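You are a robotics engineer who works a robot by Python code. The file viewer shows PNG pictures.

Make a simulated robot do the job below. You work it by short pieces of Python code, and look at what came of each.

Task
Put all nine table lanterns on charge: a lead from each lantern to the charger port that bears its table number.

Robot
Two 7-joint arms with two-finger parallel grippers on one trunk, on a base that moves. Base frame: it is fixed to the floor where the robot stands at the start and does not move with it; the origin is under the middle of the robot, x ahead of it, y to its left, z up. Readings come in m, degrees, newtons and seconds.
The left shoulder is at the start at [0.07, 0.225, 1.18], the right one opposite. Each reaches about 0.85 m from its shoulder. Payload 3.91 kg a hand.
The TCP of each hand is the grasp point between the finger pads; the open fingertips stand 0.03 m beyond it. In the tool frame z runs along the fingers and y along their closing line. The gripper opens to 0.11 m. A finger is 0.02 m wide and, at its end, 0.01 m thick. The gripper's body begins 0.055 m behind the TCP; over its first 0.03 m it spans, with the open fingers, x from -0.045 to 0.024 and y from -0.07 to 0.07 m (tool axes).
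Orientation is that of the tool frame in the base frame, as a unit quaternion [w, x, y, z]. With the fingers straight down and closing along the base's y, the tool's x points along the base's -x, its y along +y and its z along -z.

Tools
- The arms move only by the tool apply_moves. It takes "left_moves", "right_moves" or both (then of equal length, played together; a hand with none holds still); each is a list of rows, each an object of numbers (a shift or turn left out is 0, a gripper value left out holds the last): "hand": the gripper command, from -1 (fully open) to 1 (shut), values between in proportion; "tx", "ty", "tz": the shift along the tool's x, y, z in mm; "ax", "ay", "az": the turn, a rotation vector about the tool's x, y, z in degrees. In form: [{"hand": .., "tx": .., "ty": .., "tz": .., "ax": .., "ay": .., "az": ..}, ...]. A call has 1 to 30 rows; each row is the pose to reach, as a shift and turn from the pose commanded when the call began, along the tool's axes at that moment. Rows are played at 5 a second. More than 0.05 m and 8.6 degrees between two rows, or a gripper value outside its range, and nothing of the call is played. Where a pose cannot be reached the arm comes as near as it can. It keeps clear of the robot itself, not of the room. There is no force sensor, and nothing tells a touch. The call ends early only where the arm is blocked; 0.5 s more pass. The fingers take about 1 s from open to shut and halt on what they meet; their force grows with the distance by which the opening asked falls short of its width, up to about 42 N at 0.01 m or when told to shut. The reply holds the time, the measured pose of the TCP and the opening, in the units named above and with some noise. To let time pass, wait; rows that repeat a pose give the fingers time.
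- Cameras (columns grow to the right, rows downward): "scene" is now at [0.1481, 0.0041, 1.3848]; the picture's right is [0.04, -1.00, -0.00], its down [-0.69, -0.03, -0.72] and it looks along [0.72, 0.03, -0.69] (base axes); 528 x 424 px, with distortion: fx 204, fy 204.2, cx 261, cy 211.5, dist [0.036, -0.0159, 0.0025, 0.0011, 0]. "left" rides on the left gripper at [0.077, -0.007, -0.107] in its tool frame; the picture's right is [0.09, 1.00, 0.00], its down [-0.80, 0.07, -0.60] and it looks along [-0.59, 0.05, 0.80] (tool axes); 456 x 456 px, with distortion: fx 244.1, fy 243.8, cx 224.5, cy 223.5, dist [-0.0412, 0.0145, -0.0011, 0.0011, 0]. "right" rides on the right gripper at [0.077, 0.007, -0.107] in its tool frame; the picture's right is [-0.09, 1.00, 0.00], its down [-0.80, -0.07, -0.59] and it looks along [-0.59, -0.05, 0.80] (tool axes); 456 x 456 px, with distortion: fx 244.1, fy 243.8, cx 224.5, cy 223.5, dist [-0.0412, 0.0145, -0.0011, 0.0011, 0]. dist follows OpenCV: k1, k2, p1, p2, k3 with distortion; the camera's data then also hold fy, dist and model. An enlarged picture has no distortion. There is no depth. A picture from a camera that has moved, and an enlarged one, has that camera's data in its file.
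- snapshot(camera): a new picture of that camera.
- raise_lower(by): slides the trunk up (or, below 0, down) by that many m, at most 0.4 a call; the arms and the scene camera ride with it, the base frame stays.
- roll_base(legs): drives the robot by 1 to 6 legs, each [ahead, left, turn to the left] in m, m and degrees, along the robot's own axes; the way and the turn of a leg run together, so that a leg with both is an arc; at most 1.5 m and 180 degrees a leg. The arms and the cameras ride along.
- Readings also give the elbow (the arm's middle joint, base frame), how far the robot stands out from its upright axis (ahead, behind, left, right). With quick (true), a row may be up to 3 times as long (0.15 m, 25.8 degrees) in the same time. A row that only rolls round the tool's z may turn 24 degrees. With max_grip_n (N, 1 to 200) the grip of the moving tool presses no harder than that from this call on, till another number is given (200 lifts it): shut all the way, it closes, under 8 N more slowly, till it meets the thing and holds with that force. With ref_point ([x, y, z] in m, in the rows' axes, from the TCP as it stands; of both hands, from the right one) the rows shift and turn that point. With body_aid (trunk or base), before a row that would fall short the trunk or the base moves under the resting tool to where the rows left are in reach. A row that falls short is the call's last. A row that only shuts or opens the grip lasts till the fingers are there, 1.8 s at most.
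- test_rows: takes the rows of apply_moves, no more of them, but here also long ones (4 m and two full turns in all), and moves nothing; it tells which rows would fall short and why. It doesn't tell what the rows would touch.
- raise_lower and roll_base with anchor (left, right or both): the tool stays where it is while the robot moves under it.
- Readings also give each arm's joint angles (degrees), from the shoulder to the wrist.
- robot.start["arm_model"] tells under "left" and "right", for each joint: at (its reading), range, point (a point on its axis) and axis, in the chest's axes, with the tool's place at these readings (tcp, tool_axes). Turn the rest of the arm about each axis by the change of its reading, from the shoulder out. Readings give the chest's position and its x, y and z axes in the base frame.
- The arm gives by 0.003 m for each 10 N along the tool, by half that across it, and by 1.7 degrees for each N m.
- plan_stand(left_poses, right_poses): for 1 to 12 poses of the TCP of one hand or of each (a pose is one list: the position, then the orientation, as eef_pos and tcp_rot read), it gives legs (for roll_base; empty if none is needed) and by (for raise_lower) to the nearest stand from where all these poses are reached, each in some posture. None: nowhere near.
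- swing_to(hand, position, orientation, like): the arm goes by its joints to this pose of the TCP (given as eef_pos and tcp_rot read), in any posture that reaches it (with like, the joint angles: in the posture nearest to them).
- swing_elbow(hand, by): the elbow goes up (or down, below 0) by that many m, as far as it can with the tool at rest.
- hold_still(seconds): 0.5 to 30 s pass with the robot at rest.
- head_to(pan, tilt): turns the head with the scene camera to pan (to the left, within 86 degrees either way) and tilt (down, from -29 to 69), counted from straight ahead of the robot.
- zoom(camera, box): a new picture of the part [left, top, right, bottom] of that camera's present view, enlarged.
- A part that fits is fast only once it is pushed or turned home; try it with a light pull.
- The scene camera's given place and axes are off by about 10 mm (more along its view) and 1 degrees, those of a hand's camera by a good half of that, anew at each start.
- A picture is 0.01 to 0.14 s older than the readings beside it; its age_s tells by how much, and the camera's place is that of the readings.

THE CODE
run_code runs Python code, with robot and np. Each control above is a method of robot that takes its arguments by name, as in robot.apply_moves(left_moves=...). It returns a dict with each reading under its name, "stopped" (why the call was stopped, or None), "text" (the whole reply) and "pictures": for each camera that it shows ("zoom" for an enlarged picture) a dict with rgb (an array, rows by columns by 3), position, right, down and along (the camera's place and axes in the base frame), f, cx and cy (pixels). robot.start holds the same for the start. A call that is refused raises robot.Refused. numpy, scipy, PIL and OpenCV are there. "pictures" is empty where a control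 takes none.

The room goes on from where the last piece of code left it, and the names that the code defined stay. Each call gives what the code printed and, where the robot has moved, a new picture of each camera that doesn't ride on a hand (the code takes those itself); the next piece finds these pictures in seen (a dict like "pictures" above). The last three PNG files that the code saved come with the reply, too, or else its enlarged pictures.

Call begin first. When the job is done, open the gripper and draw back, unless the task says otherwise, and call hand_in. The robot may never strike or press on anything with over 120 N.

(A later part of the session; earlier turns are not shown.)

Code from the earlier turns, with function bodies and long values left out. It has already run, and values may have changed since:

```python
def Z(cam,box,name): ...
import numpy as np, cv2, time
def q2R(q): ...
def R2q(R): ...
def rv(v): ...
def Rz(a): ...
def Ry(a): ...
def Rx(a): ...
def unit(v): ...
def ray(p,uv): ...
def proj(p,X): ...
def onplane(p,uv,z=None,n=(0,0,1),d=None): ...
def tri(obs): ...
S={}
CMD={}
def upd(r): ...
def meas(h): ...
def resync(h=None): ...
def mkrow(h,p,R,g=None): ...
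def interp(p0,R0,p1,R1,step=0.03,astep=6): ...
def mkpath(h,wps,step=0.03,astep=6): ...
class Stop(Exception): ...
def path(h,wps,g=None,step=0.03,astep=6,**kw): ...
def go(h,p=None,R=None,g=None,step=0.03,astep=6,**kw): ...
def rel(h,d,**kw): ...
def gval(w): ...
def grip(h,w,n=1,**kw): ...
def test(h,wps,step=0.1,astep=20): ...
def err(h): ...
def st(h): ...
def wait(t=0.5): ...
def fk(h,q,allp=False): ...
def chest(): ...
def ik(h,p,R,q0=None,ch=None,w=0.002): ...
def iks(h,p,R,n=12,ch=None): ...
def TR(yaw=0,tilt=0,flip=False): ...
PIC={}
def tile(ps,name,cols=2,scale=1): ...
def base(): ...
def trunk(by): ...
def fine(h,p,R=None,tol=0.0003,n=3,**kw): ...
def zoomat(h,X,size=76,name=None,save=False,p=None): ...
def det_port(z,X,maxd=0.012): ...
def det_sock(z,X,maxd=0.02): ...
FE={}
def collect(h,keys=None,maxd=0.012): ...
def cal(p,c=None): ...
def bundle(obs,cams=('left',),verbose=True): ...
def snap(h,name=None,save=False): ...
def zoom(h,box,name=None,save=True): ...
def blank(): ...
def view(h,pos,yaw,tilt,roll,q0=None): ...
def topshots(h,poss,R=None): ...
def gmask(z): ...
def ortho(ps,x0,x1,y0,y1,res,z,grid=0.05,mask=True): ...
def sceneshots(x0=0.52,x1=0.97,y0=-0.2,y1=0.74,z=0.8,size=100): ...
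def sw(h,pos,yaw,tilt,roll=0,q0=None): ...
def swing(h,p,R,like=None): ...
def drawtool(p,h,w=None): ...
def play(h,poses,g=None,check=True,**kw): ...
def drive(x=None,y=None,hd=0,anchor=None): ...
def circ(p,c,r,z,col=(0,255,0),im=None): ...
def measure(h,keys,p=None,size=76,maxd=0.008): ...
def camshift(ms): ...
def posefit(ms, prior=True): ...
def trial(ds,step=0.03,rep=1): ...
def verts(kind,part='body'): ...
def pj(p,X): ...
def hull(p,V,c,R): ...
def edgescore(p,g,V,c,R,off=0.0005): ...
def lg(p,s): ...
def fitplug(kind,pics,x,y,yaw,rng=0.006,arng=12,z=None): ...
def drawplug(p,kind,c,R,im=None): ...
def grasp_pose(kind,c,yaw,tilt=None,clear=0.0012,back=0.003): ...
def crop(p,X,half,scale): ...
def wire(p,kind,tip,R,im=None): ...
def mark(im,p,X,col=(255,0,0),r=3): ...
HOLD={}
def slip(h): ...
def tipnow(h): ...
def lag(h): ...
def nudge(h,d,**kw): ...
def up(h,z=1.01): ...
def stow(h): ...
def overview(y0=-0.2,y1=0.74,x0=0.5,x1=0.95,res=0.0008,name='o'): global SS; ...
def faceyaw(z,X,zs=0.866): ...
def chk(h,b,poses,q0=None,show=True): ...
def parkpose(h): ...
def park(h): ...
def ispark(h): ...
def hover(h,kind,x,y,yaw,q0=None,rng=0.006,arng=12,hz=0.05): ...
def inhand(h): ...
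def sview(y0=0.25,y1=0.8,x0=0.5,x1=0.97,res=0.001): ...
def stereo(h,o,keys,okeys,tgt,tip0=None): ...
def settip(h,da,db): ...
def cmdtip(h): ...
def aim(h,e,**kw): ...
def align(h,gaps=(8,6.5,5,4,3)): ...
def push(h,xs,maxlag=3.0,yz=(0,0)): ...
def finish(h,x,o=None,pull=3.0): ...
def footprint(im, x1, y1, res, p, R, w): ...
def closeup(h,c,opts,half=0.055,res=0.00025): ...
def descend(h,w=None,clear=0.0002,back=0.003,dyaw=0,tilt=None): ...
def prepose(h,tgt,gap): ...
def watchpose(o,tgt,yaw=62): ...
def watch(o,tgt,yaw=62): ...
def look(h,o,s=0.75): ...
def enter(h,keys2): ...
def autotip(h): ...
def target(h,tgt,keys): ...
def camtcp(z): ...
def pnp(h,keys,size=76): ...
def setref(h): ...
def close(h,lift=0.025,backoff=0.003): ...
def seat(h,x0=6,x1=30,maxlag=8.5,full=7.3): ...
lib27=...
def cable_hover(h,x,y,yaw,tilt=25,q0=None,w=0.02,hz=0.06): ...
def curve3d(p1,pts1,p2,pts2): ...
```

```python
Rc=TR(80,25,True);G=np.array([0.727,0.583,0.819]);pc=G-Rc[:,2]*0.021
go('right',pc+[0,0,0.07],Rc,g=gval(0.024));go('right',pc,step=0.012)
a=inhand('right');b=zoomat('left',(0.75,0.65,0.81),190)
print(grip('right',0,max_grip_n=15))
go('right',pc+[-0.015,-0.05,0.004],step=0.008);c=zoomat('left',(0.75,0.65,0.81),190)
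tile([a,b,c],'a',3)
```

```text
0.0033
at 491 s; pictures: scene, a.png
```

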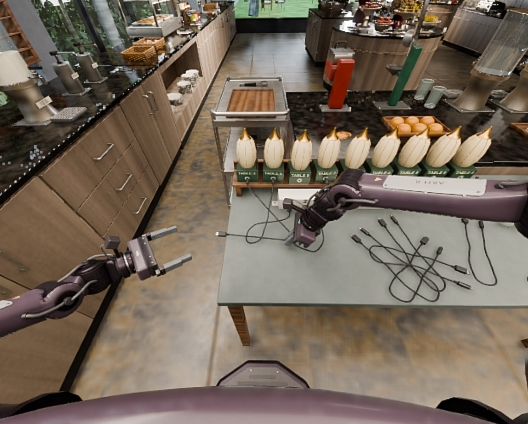

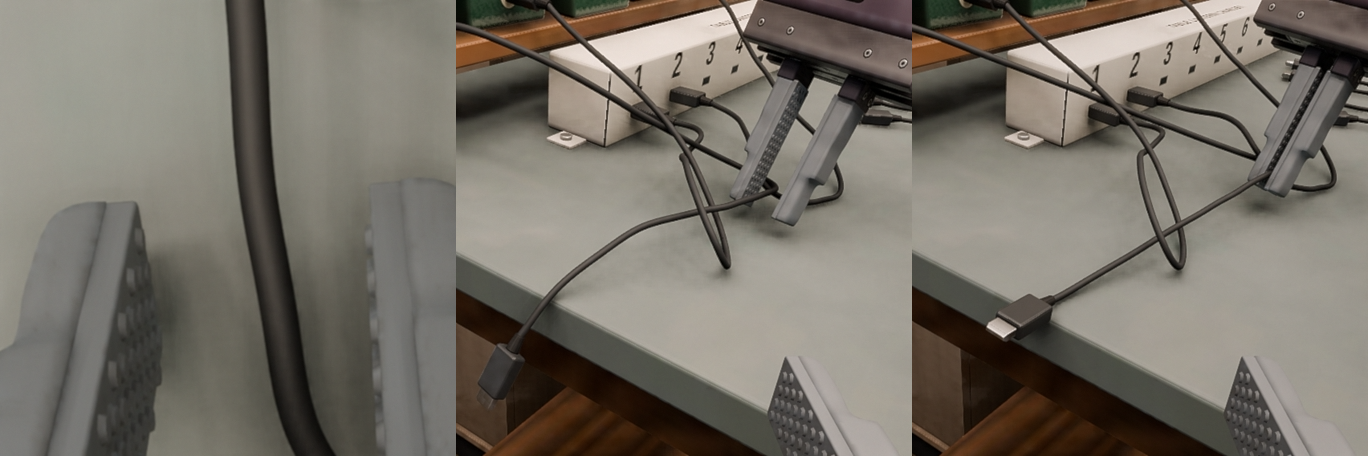

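```python
rel('right',(0.004,0,0.012),step=0.006)
a=zoomat('left',(0.76,0.74,0.805),80);b=zoomat('left',(0.82,0.62,0.85),200);c=sview(0.42,0.8,0.6,0.98,0.00085)
tile([a,b,c],'a',3)
```

```text
at 492 s; pictures: scene, a.png
```

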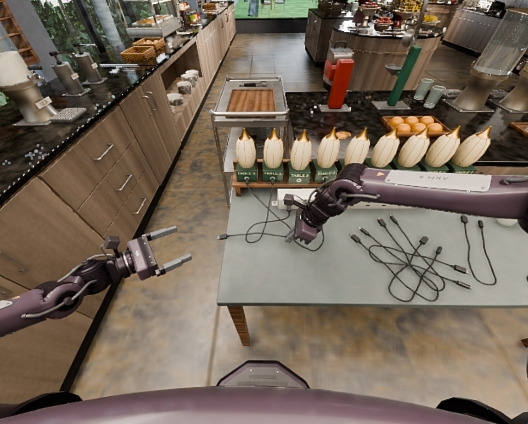

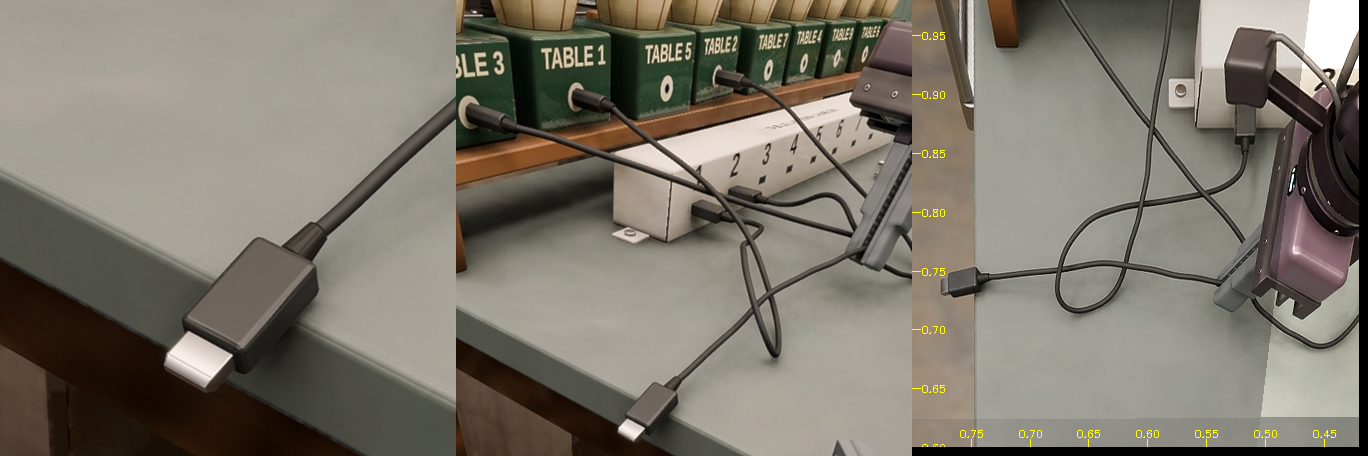

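```python
G=CMD['right'][0]+Rc[:,2]*0.021;print(G)
path('right',[(np.array([0.738,0.515,0.835])-Rc[:,2]*0.021,None),(np.array([0.757,0.497,0.833])-Rc[:,2]*0.021,None)],step=0.006)
a=zoomat('left',(0.78,0.62,0.82),200)
grip('right',0.024,max_grip_n=200);rel('right',(-0.01,0,0.05),step=0.012)
go('right',(0.73,0.56,0.90),g=-1)
PIC['A1']=zoomat('right',(0.745,0.63,0.81),260);PIC['A2']=zoomat('left',(0.76,0.63,0.81),190)
tile([a,PIC['A1'],PIC['A2']],'a',3)
```

```text
[0.716 0.533 0.835]
at 499 s; pictures: scene, a.png
```

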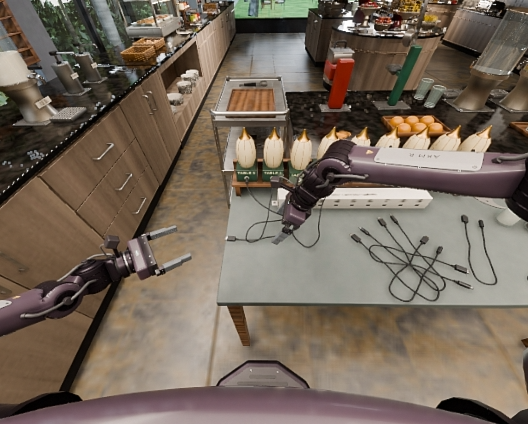

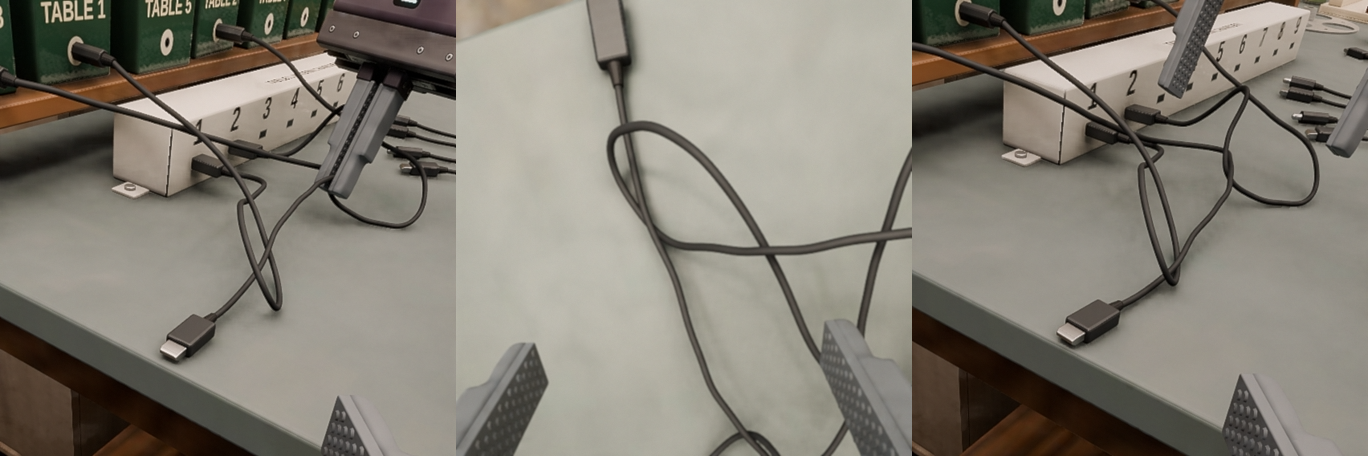

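```python
C3=curve3d(PIC['A1'],np.array([(290,440),(255,385),(238,330),(222,280),(200,230),(180,180),(163,85)]),PIC['A2'],np.array([(207,304),(255,281),(285,238),(320,190),(318,155)]))
a=zoomat('left',(0.74,0.64,0.81),90);b=zoomat('right',(0.735,0.64,0.81),110)
tile([a,b],'a')
```

```text
[290 440] [0.7492 0.5103 0.8148] [0.01, 0.01]
[255 385] [0.7387 0.5484 0.8327] [0.0, 0.0]
[238 330] [0.7357 0.5754 0.8047] [0.0, 0.0]
[222 280] [0.7334 0.604  0.7971] [0.02, 0.02]
[200 230] [0.7285 0.6326 0.7968] [0.0, 0.0]
[180 180] [0.7251 0.6589 0.7995] [0.0, 0.0]
[163  85] [0.7293 0.7017 0.804 ] [0.01, 0.01]
at 499 s; pictures: a.png
```

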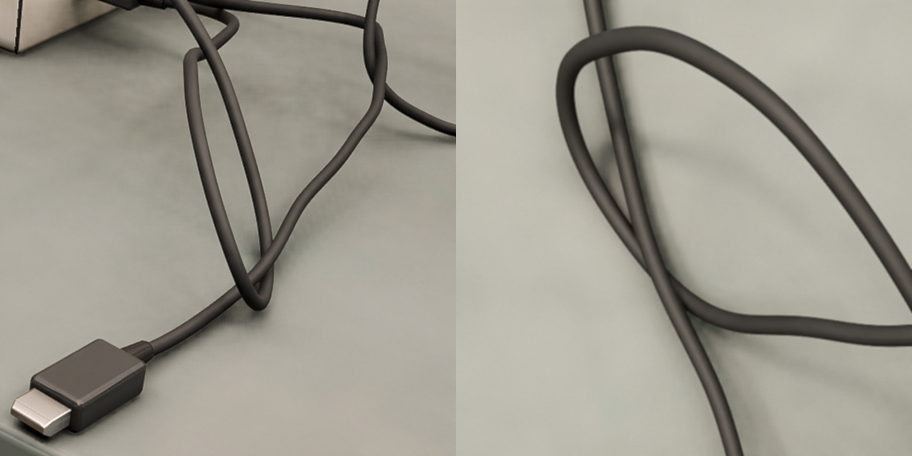

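```python
Rc=TR(88,25,True);G=np.array([0.7335,0.596,0.811]);pc=G-Rc[:,2]*0.0245
print(pc[2]-0.0314)
go('right',pc+[0,0,0.04],Rc,g=gval(0.016));a=inhand('right');go('right',pc,step=0.012)
b=inhand('right')
print(grip('right',0,max_grip_n=15))
R2=TR(60,25,True)
path('right',[(pc+[0,0,0.02],None),(np.array([0.71,0.55,0.835])-Rc[:,2]*0.0245,None)],step=0.008)
c=zoomat('left',(0.74,0.60,0.82),160)
tile([a,b,c],'a',3)
```

```text
0.801804540782398
0.0023
at 505 s; pictures: scene, a.png
```

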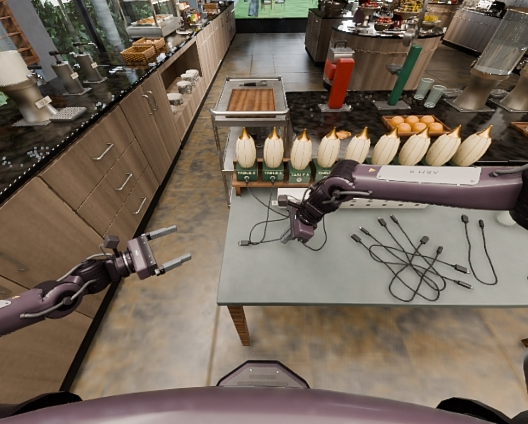

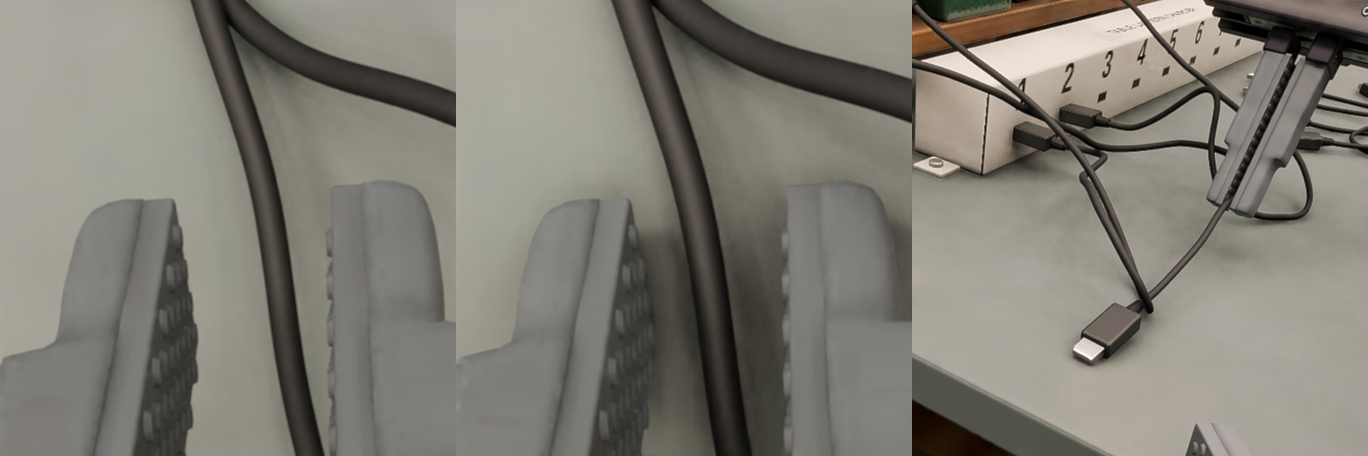

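```python
T=lambda g,R=Rc: np.array(g)-R[:,2]*0.0245
path('right',[(T([0.72,0.55,0.87]),None)],step=0.008);a=zoomat('left',(0.72,0.60,0.83),140)
path('right',[(T([0.71,0.515,0.875]),None)],step=0.006);b=zoomat('left',(0.72,0.60,0.83),140);c=zoom('right',[100,20,340,260],save=False)
tile([a,b,c],'a',3)
```

```text
at 508 s; pictures: scene, a.png
```

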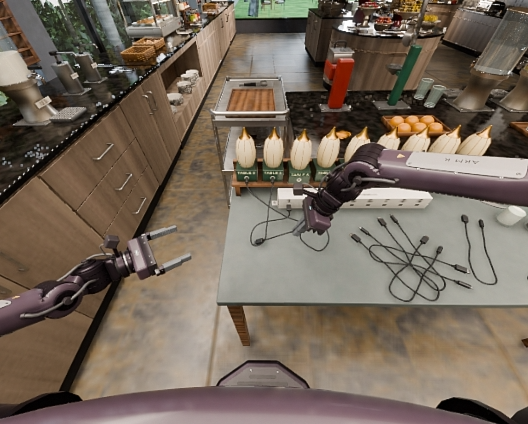

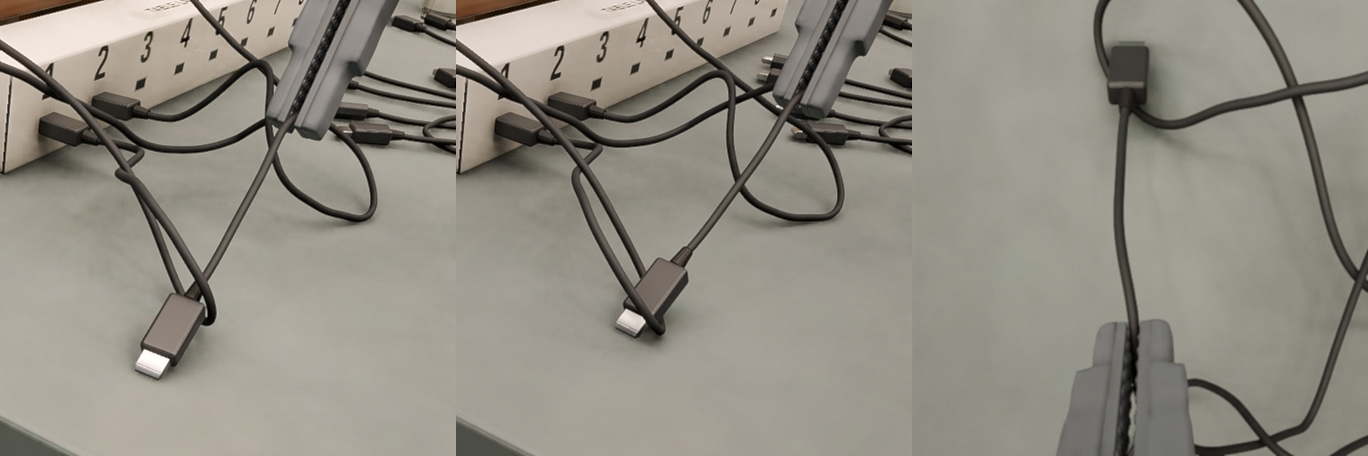

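```python
path('right',[(T([0.71,0.48,0.885]),None)],step=0.006);a=zoomat('left',(0.70,0.58,0.83),140)
R2=TR(100,25,True)
path('right',[(T([0.685,0.485,0.885],R2),R2)],step=0.006,astep=3);b=zoomat('left',(0.70,0.58,0.83),140);c=zoom('right',[100,20,340,260],save=False)
tile([a,b,c],'a',3)
```

```text
at 511 s; pictures: scene, a.png
```

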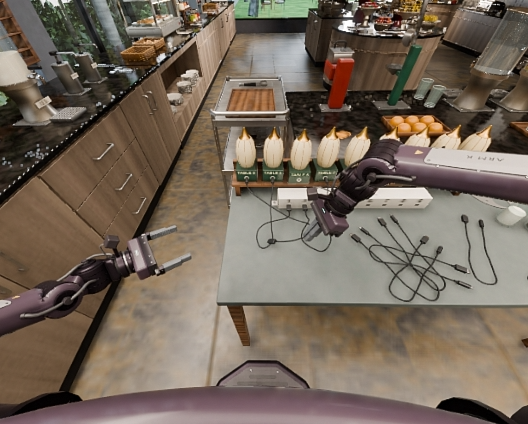

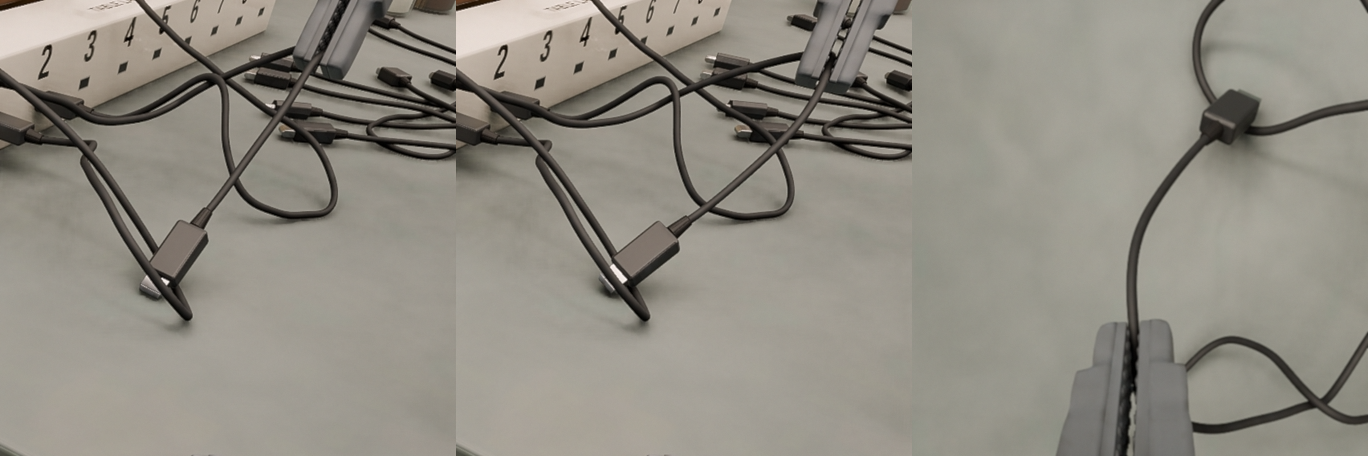

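```python
path('right',[(T([0.705,0.47,0.895],R2),R2),(T([0.71,0.455,0.915],R2),R2)],step=0.006,astep=3);wait(1);b=zoomat('left',(0.70,0.56,0.84),150);c=zoom('right',[100,20,340,260],save=False)
tile([b,c],'a',2)
```

```text
at 514 s; pictures: scene, a.png
```

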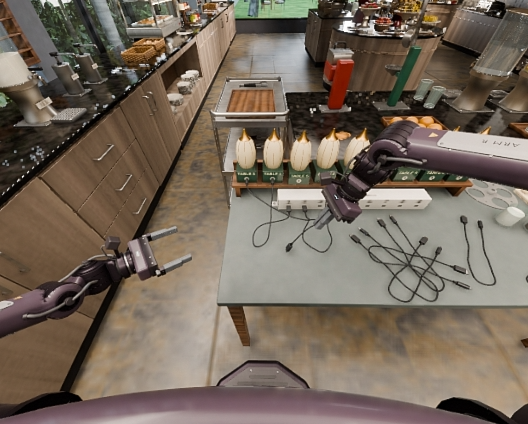

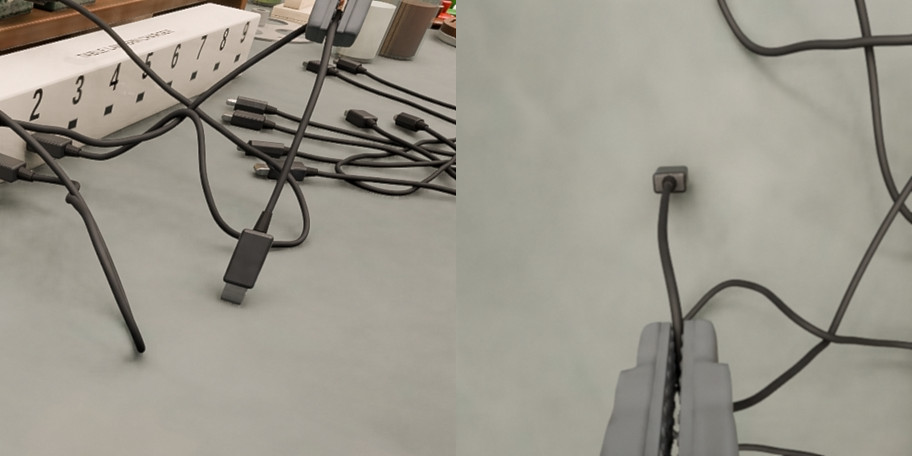

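```python
R3=TR(92,25,True)
path('right',[(T([0.69,0.48,0.93],R3),R3),(T([0.66,0.545,0.925],R3),R3),(T([0.66,0.53,0.88],R3),R3),(T([0.66,0.505,0.84],R3),R3),(T([0.66,0.50,0.815],R3),R3)],step=0.008,astep=3)
a=zoomat('left',(0.68,0.56,0.82),150)
grip('right',0.024,max_grip_n=200);rel('right',(0,0,0.06),step=0.012);go('right',(0.65,0.55,0.92),g=-1)
b=zoomat('left',(0.68,0.56,0.82),150);c=zoom('right',[60,0,400,270],save=False);PIC['A1']=c
tile([a,b,c],'a',3)
```

```text
at 524 s; pictures: scene, a.png
```

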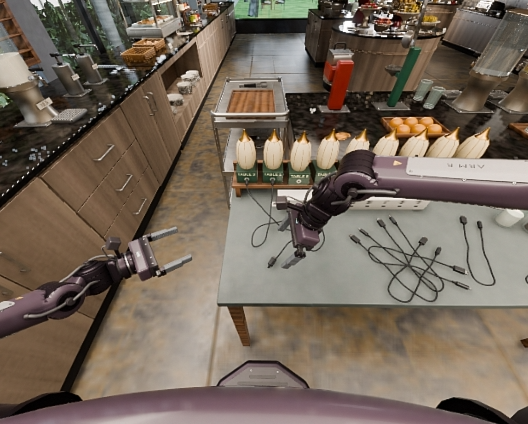

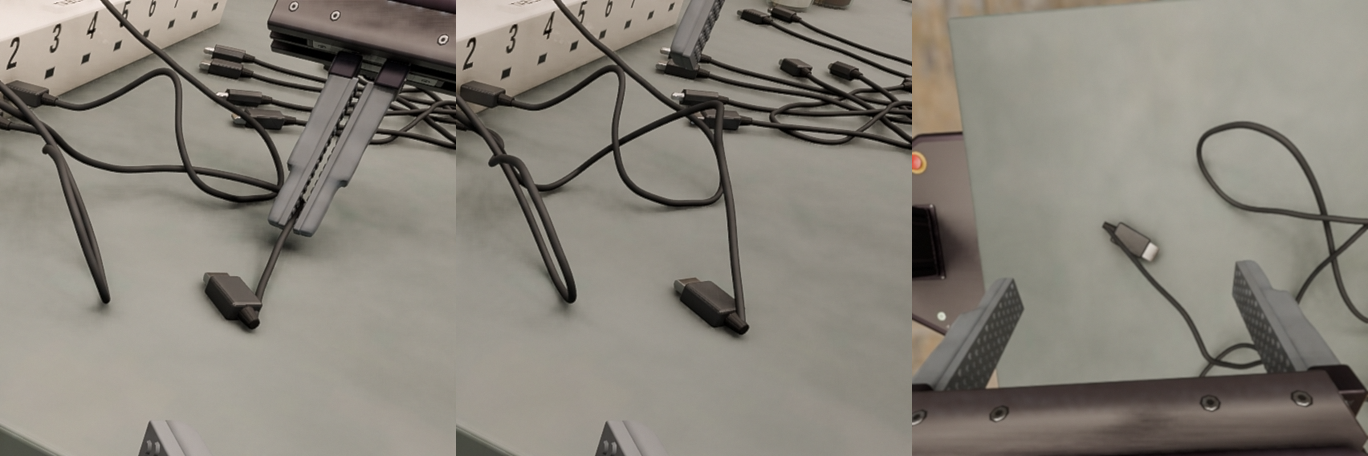

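```python
X=onplane(PIC['A1'],(222,241),0.808);print(X)
go('right',(X[0]-0.01,X[1]-0.05,0.89),TR(70,40,True))
a=zoomat('right',X,100,'A1');b=zoomat('left',X,50,'A2')
tile([a,b],'a')
```

```text
[0.6505 0.5865 0.808 ]
at 526 s; pictures: scene, a.png
```

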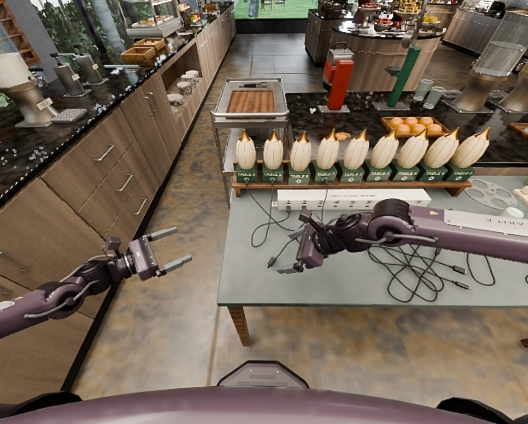

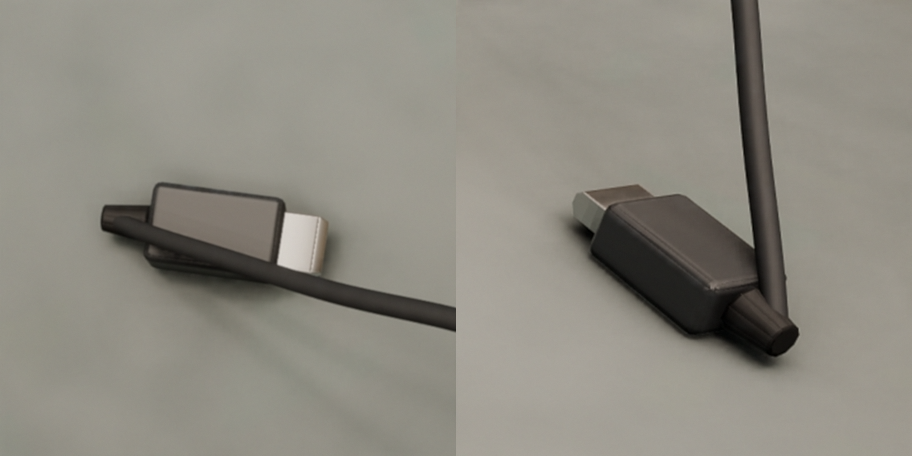

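```python
go('right',(0.665,0.50,0.93),TR(80,35,True))
a=zoomat('right',(0.68,0.55,0.82),200,'A1');b=zoomat('left',(0.68,0.55,0.83),110,'A2')
tile([a,b],'a')
```

```text
at 526 s; pictures: scene, a.png
```

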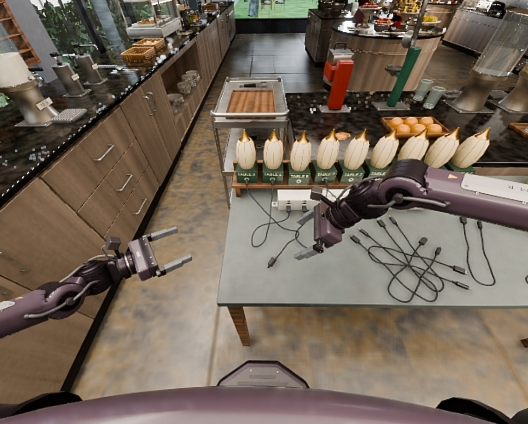

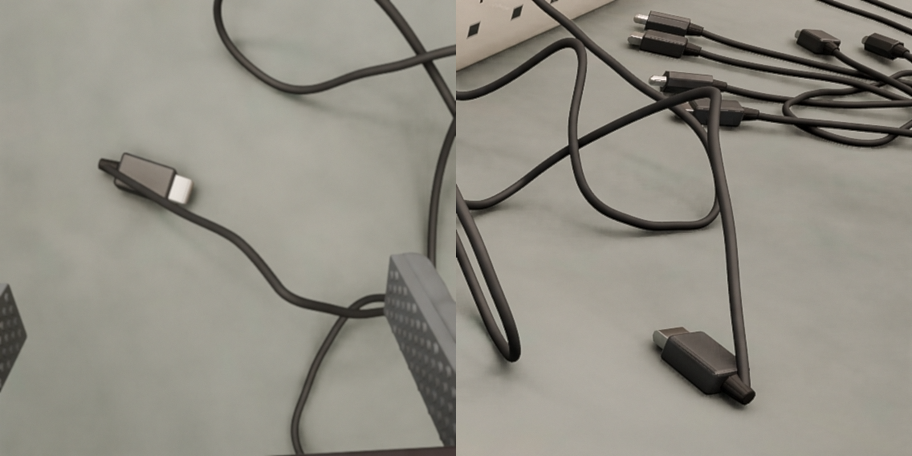

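```python
C3=curve3d(PIC['A1'],[(110,168),(165,202),(205,224),(235,240),(262,270),(290,298),(345,312),(380,312)],PIC['A2'],np.array([(743,385),(736,290),(724,200),(714,140),(716,98),(700,92),(660,104),(600,135),(520,186)])-[456,0])
blank()
```

```text
(110, 168) [0.6316 0.5961 0.8057] [0.02, 0.02]
(165, 202) [0.6561 0.5664 0.8319] [0.08, 0.08]
(205, 224) [0.6712 0.5497 0.8464] [0.03, 0.03]
(235, 240) [0.6814 0.5388 0.8555] [0.03, 0.03]
(262, 270) [0.6886 0.5244 0.8608] [0.02, 0.02]
(290, 298) [0.6961 0.5113 0.8649] [0.0, 0.0]
(345, 312) [0.7165 0.5013 0.8542] [0.03, 0.03]
(380, 312) [0.7334 0.4979 0.8389] [0.06, 0.06]
at 526 s; pictures: blank.png
```

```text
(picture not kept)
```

```python
R4=TR(130,15,True);G=np.array([0.664,0.558,0.839])
go('right',T(G,R4)+[0,0,0.06],R4,g=gval(0.022));go('right',T(G,R4)-[0,0,0.003],step=0.012);a=inhand('right')
print(grip('right',0,max_grip_n=15),S['right_joint angles'])
R5=TR(95,15,True)
path('right',[(T([0.664,0.56,0.88],R4),R4),(T([0.66,0.57,0.925],R4),R4),(T([0.645,0.595,0.925],R5),R5)],step=0.008,astep=3);wait(1)
b=zoomat('left',(0.65,0.62,0.86),130);c=zoom('right',[100,20,340,260],save=False)
tile([a,b,c],'a',3)
```

```text
0.0028 [103.7, 22.7, -123.9, 93.0, -53.0, 23.8, -148.6]
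at 538 s; pictures: scene, a.png
```

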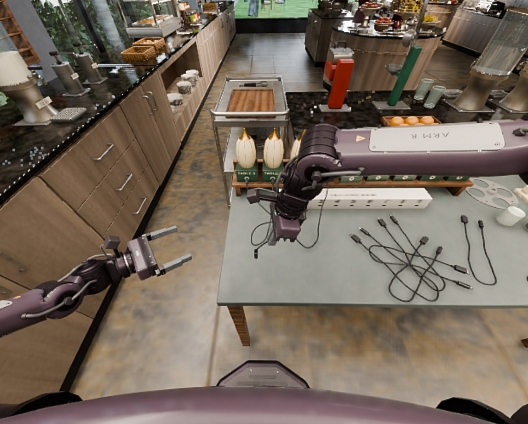

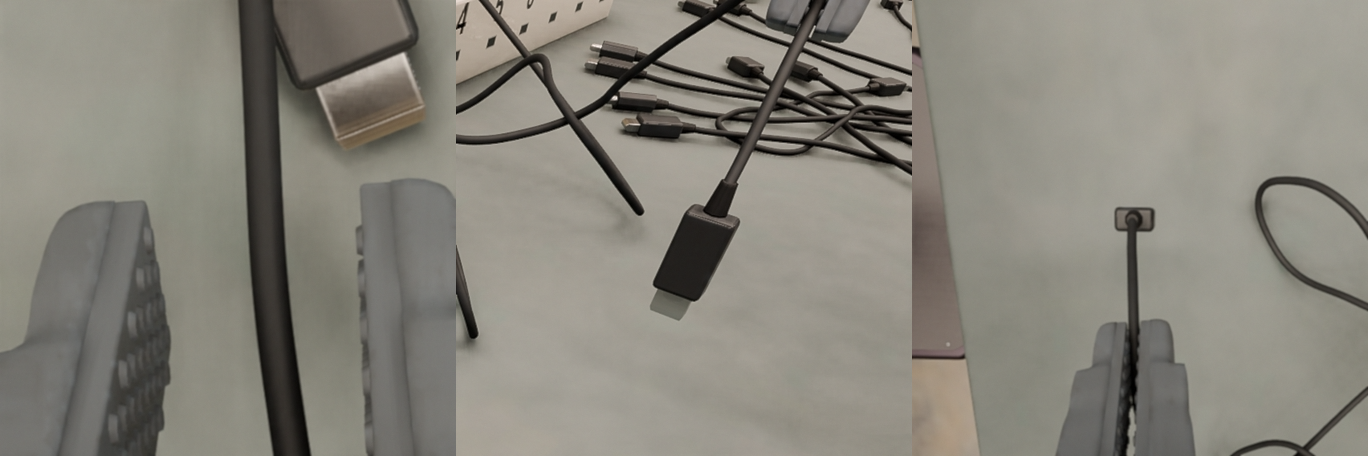

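```python
R6=TR(90,40,True)
path('right',[(T([0.645,0.615,0.915],R6),R6)],step=0.008,astep=3)
path('right',[(T([0.645,0.59,0.88],R6),R6),(T([0.645,0.55,0.86],R6),R6)],step=0.006);a=zoomat('left',(0.65,0.61,0.83),130)
path('right',[(T([0.645,0.52,0.835],R6),R6),(T([0.645,0.51,0.82],R6),R6)],step=0.006);b=zoomat('left',(0.65,0.59,0.82),130)
tile([a,b],'a',2,0.75)
```

```text
at 547 s; pictures: scene, a.png
```

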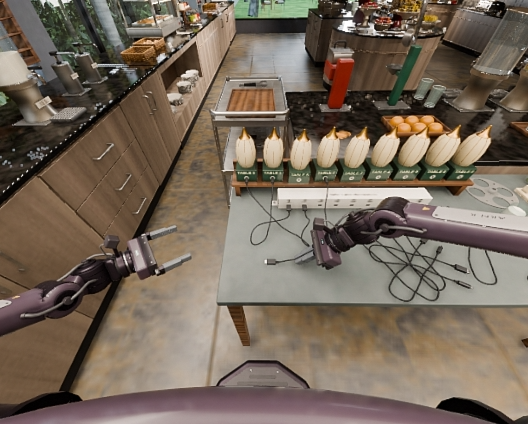

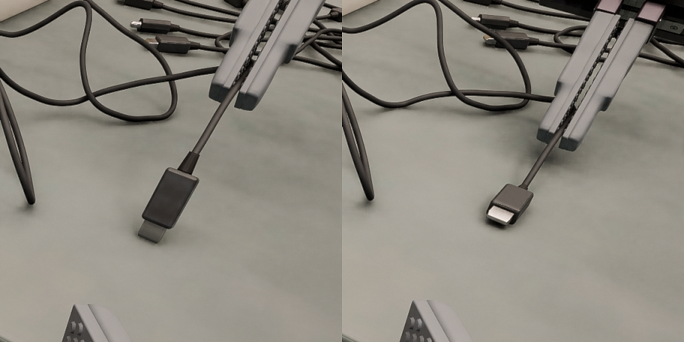

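```python
grip('right',0.024,max_grip_n=200);rel('right',(0,0.0,0.06),step=0.012)
go('right',(0.645,0.565,0.90),TR(90,50,True),g=gval(0.08))
a=zoom('right',[130,60,320,250],'A1',False);b=zoomat('left',(0.65,0.58,0.82),130)
tile([a,b],'a',2)
```

```text
at 550 s; pictures: scene, a.png
```

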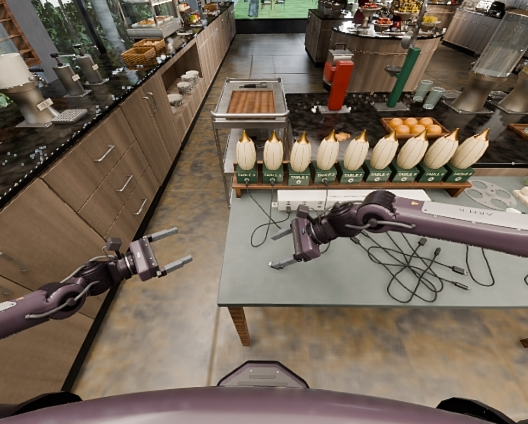

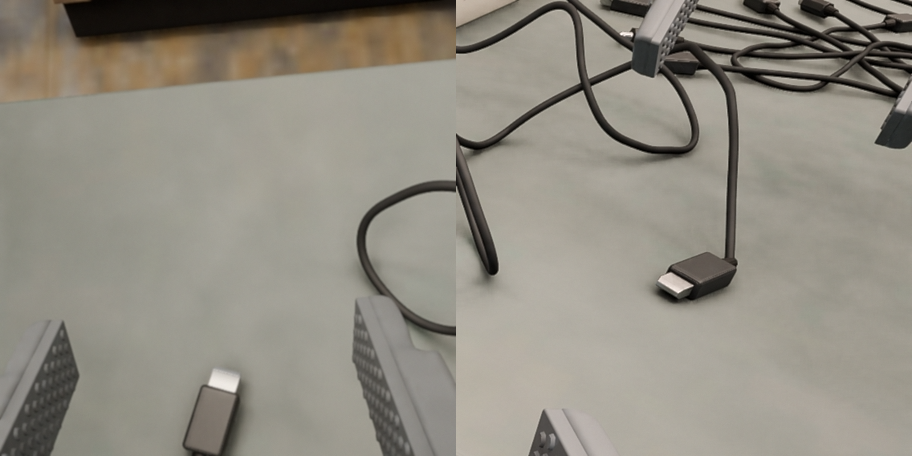

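```python
X=onplane(PIC['A1'],(213,420),0.808);X2=onplane(PIC['A1'],(225,378),0.808);yw=np.degrees(np.arctan2(*(X2-X)[1::-1]));print(X,yw)
c,yw=hover('right','f',X[0],X[1],yw,hz=0.06)
descend('right',0.032)
HOLD['right']['ims'].append(zoomat('left',c,110)['rgb'])
tile(HOLD['right']['ims'],'a',3,0.75)
```

```text
[0.6364 0.5782 0.808 ] 71.83949502827592
fit [0.634  0.5758 0.8062] 70.2 0.44 q [79.9, 61.3, -108.5, 119.6, -20.6, 0.6, -113.4]
down [0.6275, 0.558, 0.8294] [-0.6 -0.   0.5]
at 555 s; pictures: scene, a.png
```

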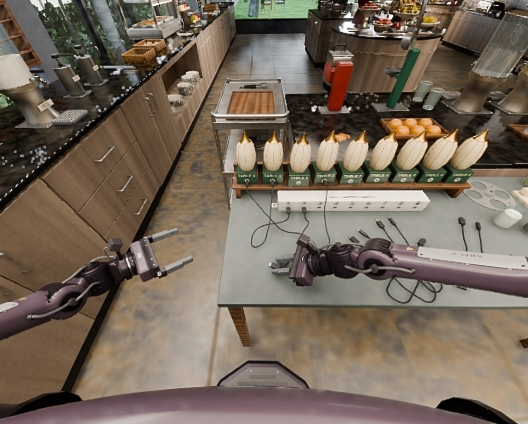

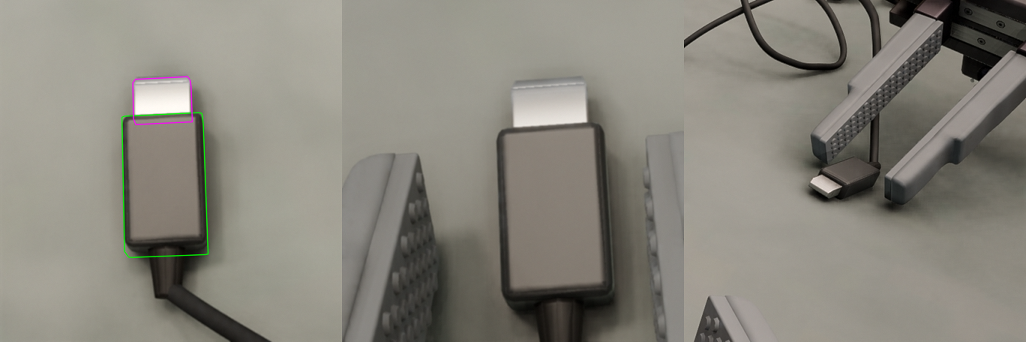

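```python
close('right',0.03,backoff=0);autotip('right');im=HOLD['right']['ims'][-1]
stow('left')
p,R=prepose('right','p3',0.012)
path('right',[((0.64,0.53,0.90),TR(60,50,True)),((0.70,0.42,0.91),TR(15,50,True)),((0.76,0.385,0.88),R),(p+[-0.02,-0.005,0.008],R),(p,R)],step=0.012,astep=4);st('right')
a=snap('right');b=inhand('right');c=sview(0.3,0.75,0.55,0.98)
tile([im,a,b],'a',3)
```

```text
held 0.0158 0.0158 zg 0.8289
tip in hand [ 43.    0.5 -22.1]
right pos [0.8189, 0.398, 0.8449] open 0.0155 q [73.3, 52.3, -103.8, 97.4, -16.2, -41.0, -70.8] elbow [0.4542, 0.1695, 1.1426] err [ 0.9 -0.8  0.5] [-0.1   0.2  -0.05] t 568.0
at 568 s; pictures: scene, a.png
```

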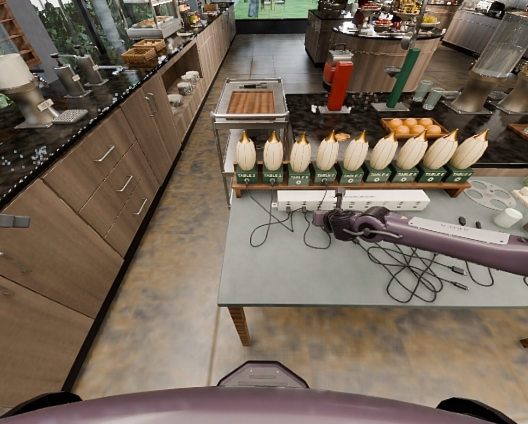

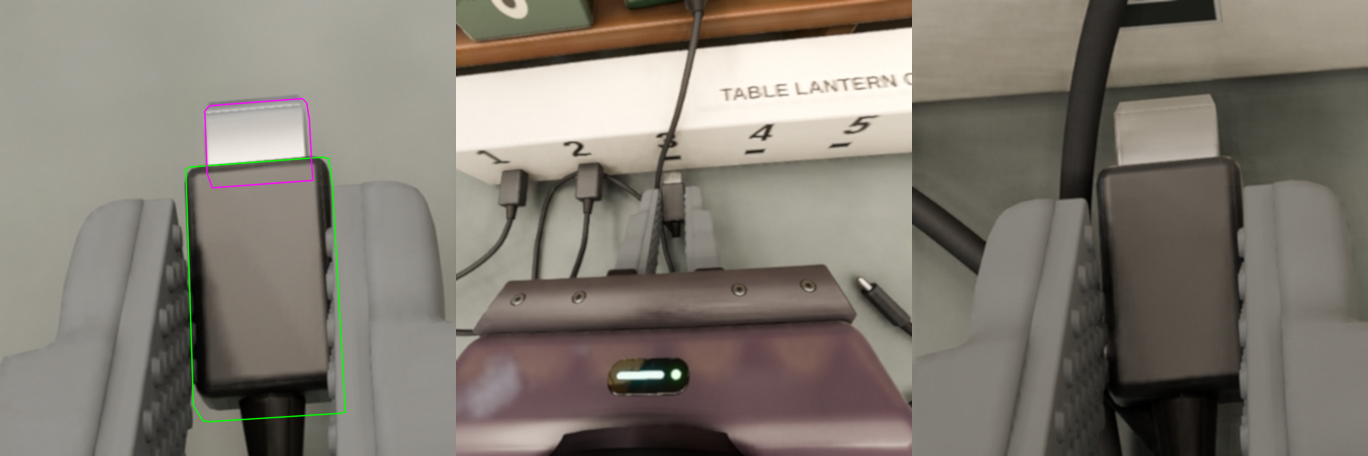

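```python
sw('left',(0.66,0.72,1.02),-60,80,q0=[52,70,-76,120,0,10,-118])
go('left',(0.70,0.63,0.94),TR(-62,78,True))
a=zoomat('left',(0.82,0.44,0.84),170)
path('right',[(p+[-0.04,-0.005,0.01],R),(p+[-0.05,-0.055,0.025],R)],step=0.008)
b=zoomat('left',(0.82,0.44,0.84),170);c=snap('right')
tile([a,b,c],'a',3)
```

```text
at 576 s; pictures: scene, a.png
```

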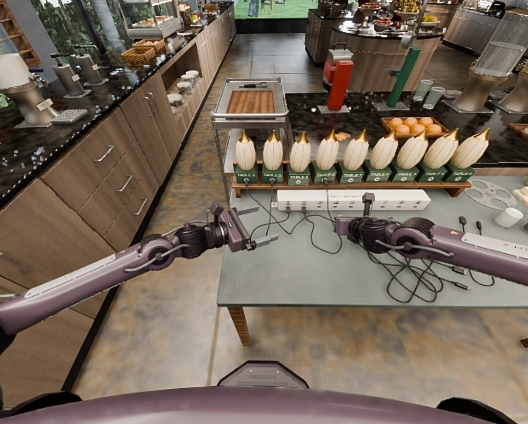

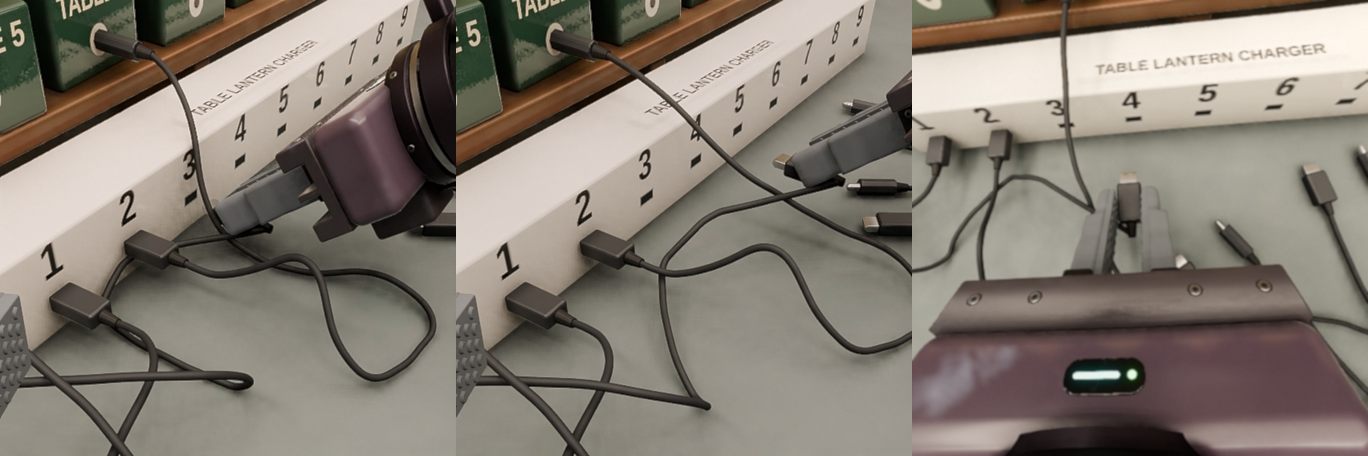

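```python
path('right',[((0.765,0.36,0.92),R),((0.765,0.455,0.925),R)],step=0.012)
a=zoomat('left',(0.82,0.44,0.84),170);b=snap('right')
tile([a,b],'a',2)
```

```text
at 579 s; pictures: scene, a.png
```

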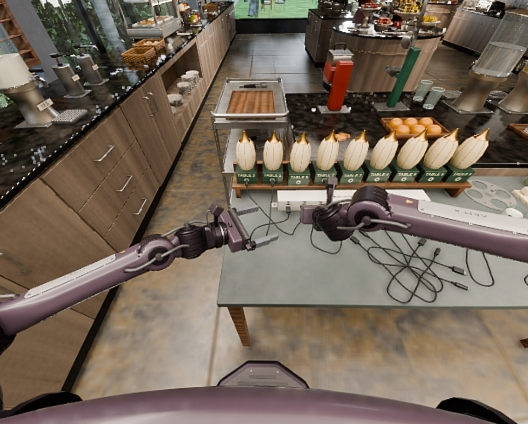

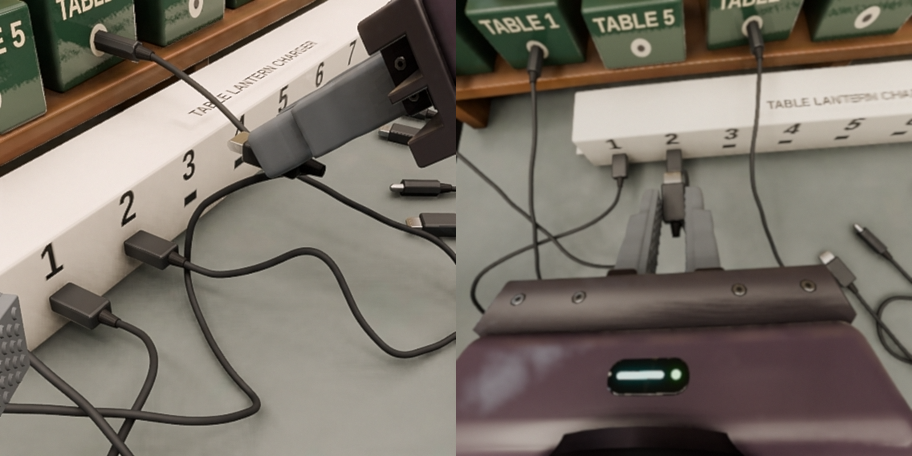

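```python
path('right',[((0.785,0.428,0.90),R),((0.795,0.425,0.855),R),(p+[-0.005,0.018,0.003],R),(p,R)],step=0.008)
a=zoomat('left',(0.83,0.42,0.83),130);b=snap('right');c=inhand('right')
tile([a,b,c],'a',3)
```

```text
at 583 s; pictures: scene, a.png
```

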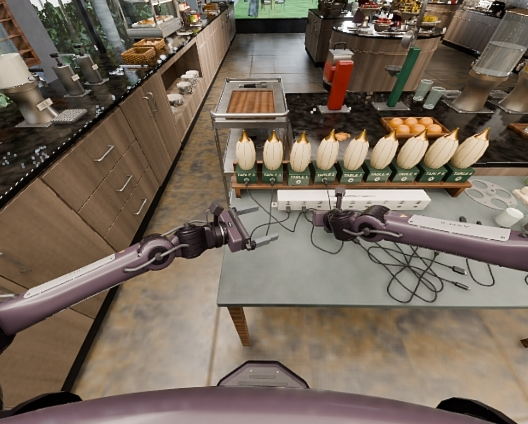

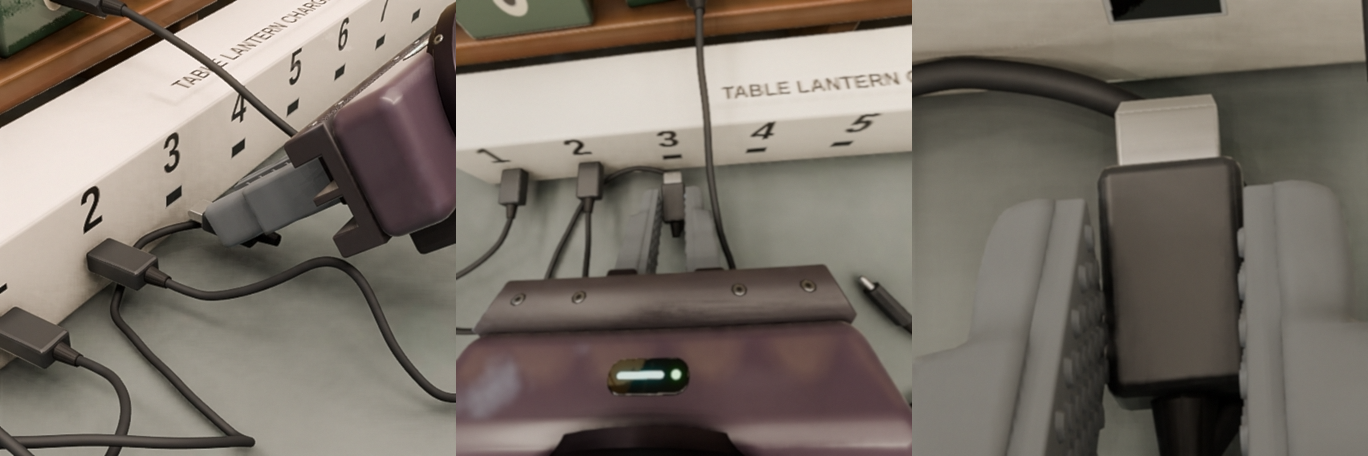

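```python
go('left',(0.745,0.585,0.93),TR(-60,80,True))
stereo('right','left',['p3','p4','p5'],['p3','p4','p5','p6'],'p3',HOLD['right']['tip'])
```

```text
['p3', 'p4', 'p5'] [0.02 0.04 0.02] [-0.2 -1.2  1.3] [-0.02 -0.    0.  ]
['p3', 'p4', 'p5', 'p6'] [0.09 0.01 0.04 0.13] [-1.   0.  -0.1] [-0.12  0.01  0.13]
tip [-13.7292   0.0842   0.4746]
at 584 s; pictures: scene, a.png
```

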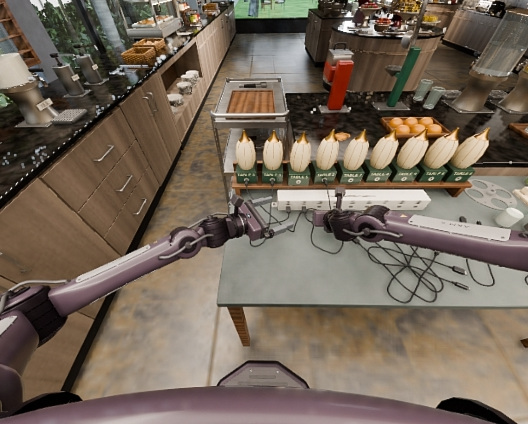

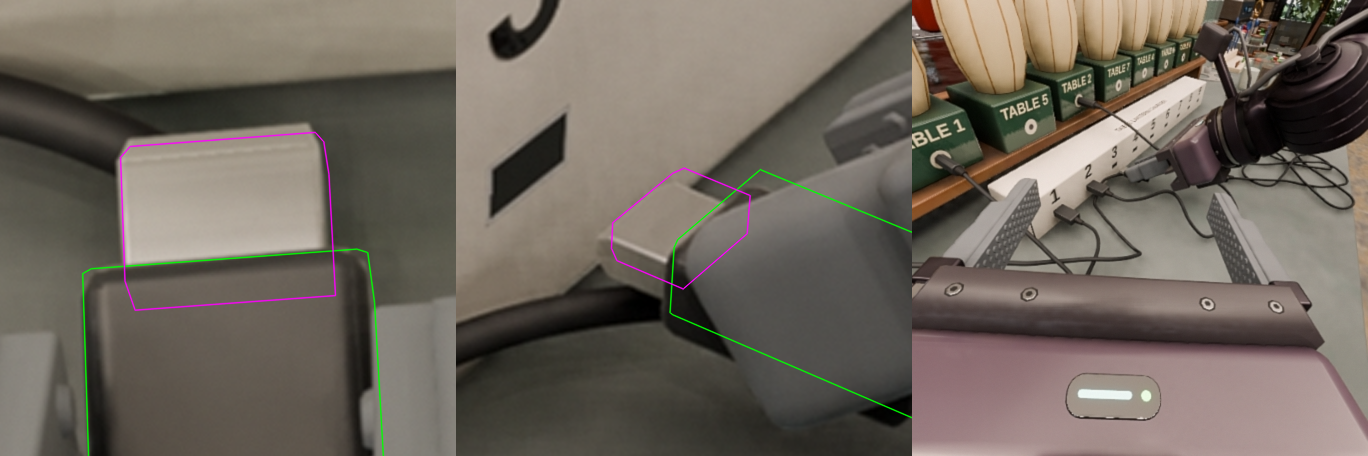

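```python
settip('right',(-4,-7),(-13,13))
if enter('right',['p4','p5']): d=seat('right')
tile([inhand('right'),zoomat('left',FE['p3']+[-0.02,0.01,0],80)],'a',2,0.75)
```

```text
res [0.06, 0.06] tip in hand [ 44.2767   0.8593 -23.9754] rel [-12.4582   0.4512  -1.3592] zg 0.8289440727217859
 align [[-8.1, -0.2, -0.7], [-6.2, -0.3, 0.4], [-4.5, 0.3, -0.6], [-3.1, -0.2, 0.0], [-2.5, -0.8, 0.0]] lag0 [ 1.3  0.2 -0.1] ['p3', 'p4', 'p5']
 push -1.5:(-1.3 -0.2 0.2) 0.0:(0.1 -0.3 -0.0) 1.5:(0.5 -0.3 -0.1) 3.0:(1.8 -0.4 0.1) 4.5:(2.6 -0.3 -0.4)
 seat 6.0:(3.6 -0.1 -0.1) 7.5:(4.0 -0.1 -0.2) 9.0:(4.4 -0.0 0.1) 10.5:(7.0 -0.0 -0.3) 12.0:(8.2 0.1 -0.1) 13.5:(8.9 0.1 -0.1) 15.0:(9.0 0.1 -0.0) 16.5:(9.0 0.1 -0.1)
at 593 s; pictures: scene, a.png
```

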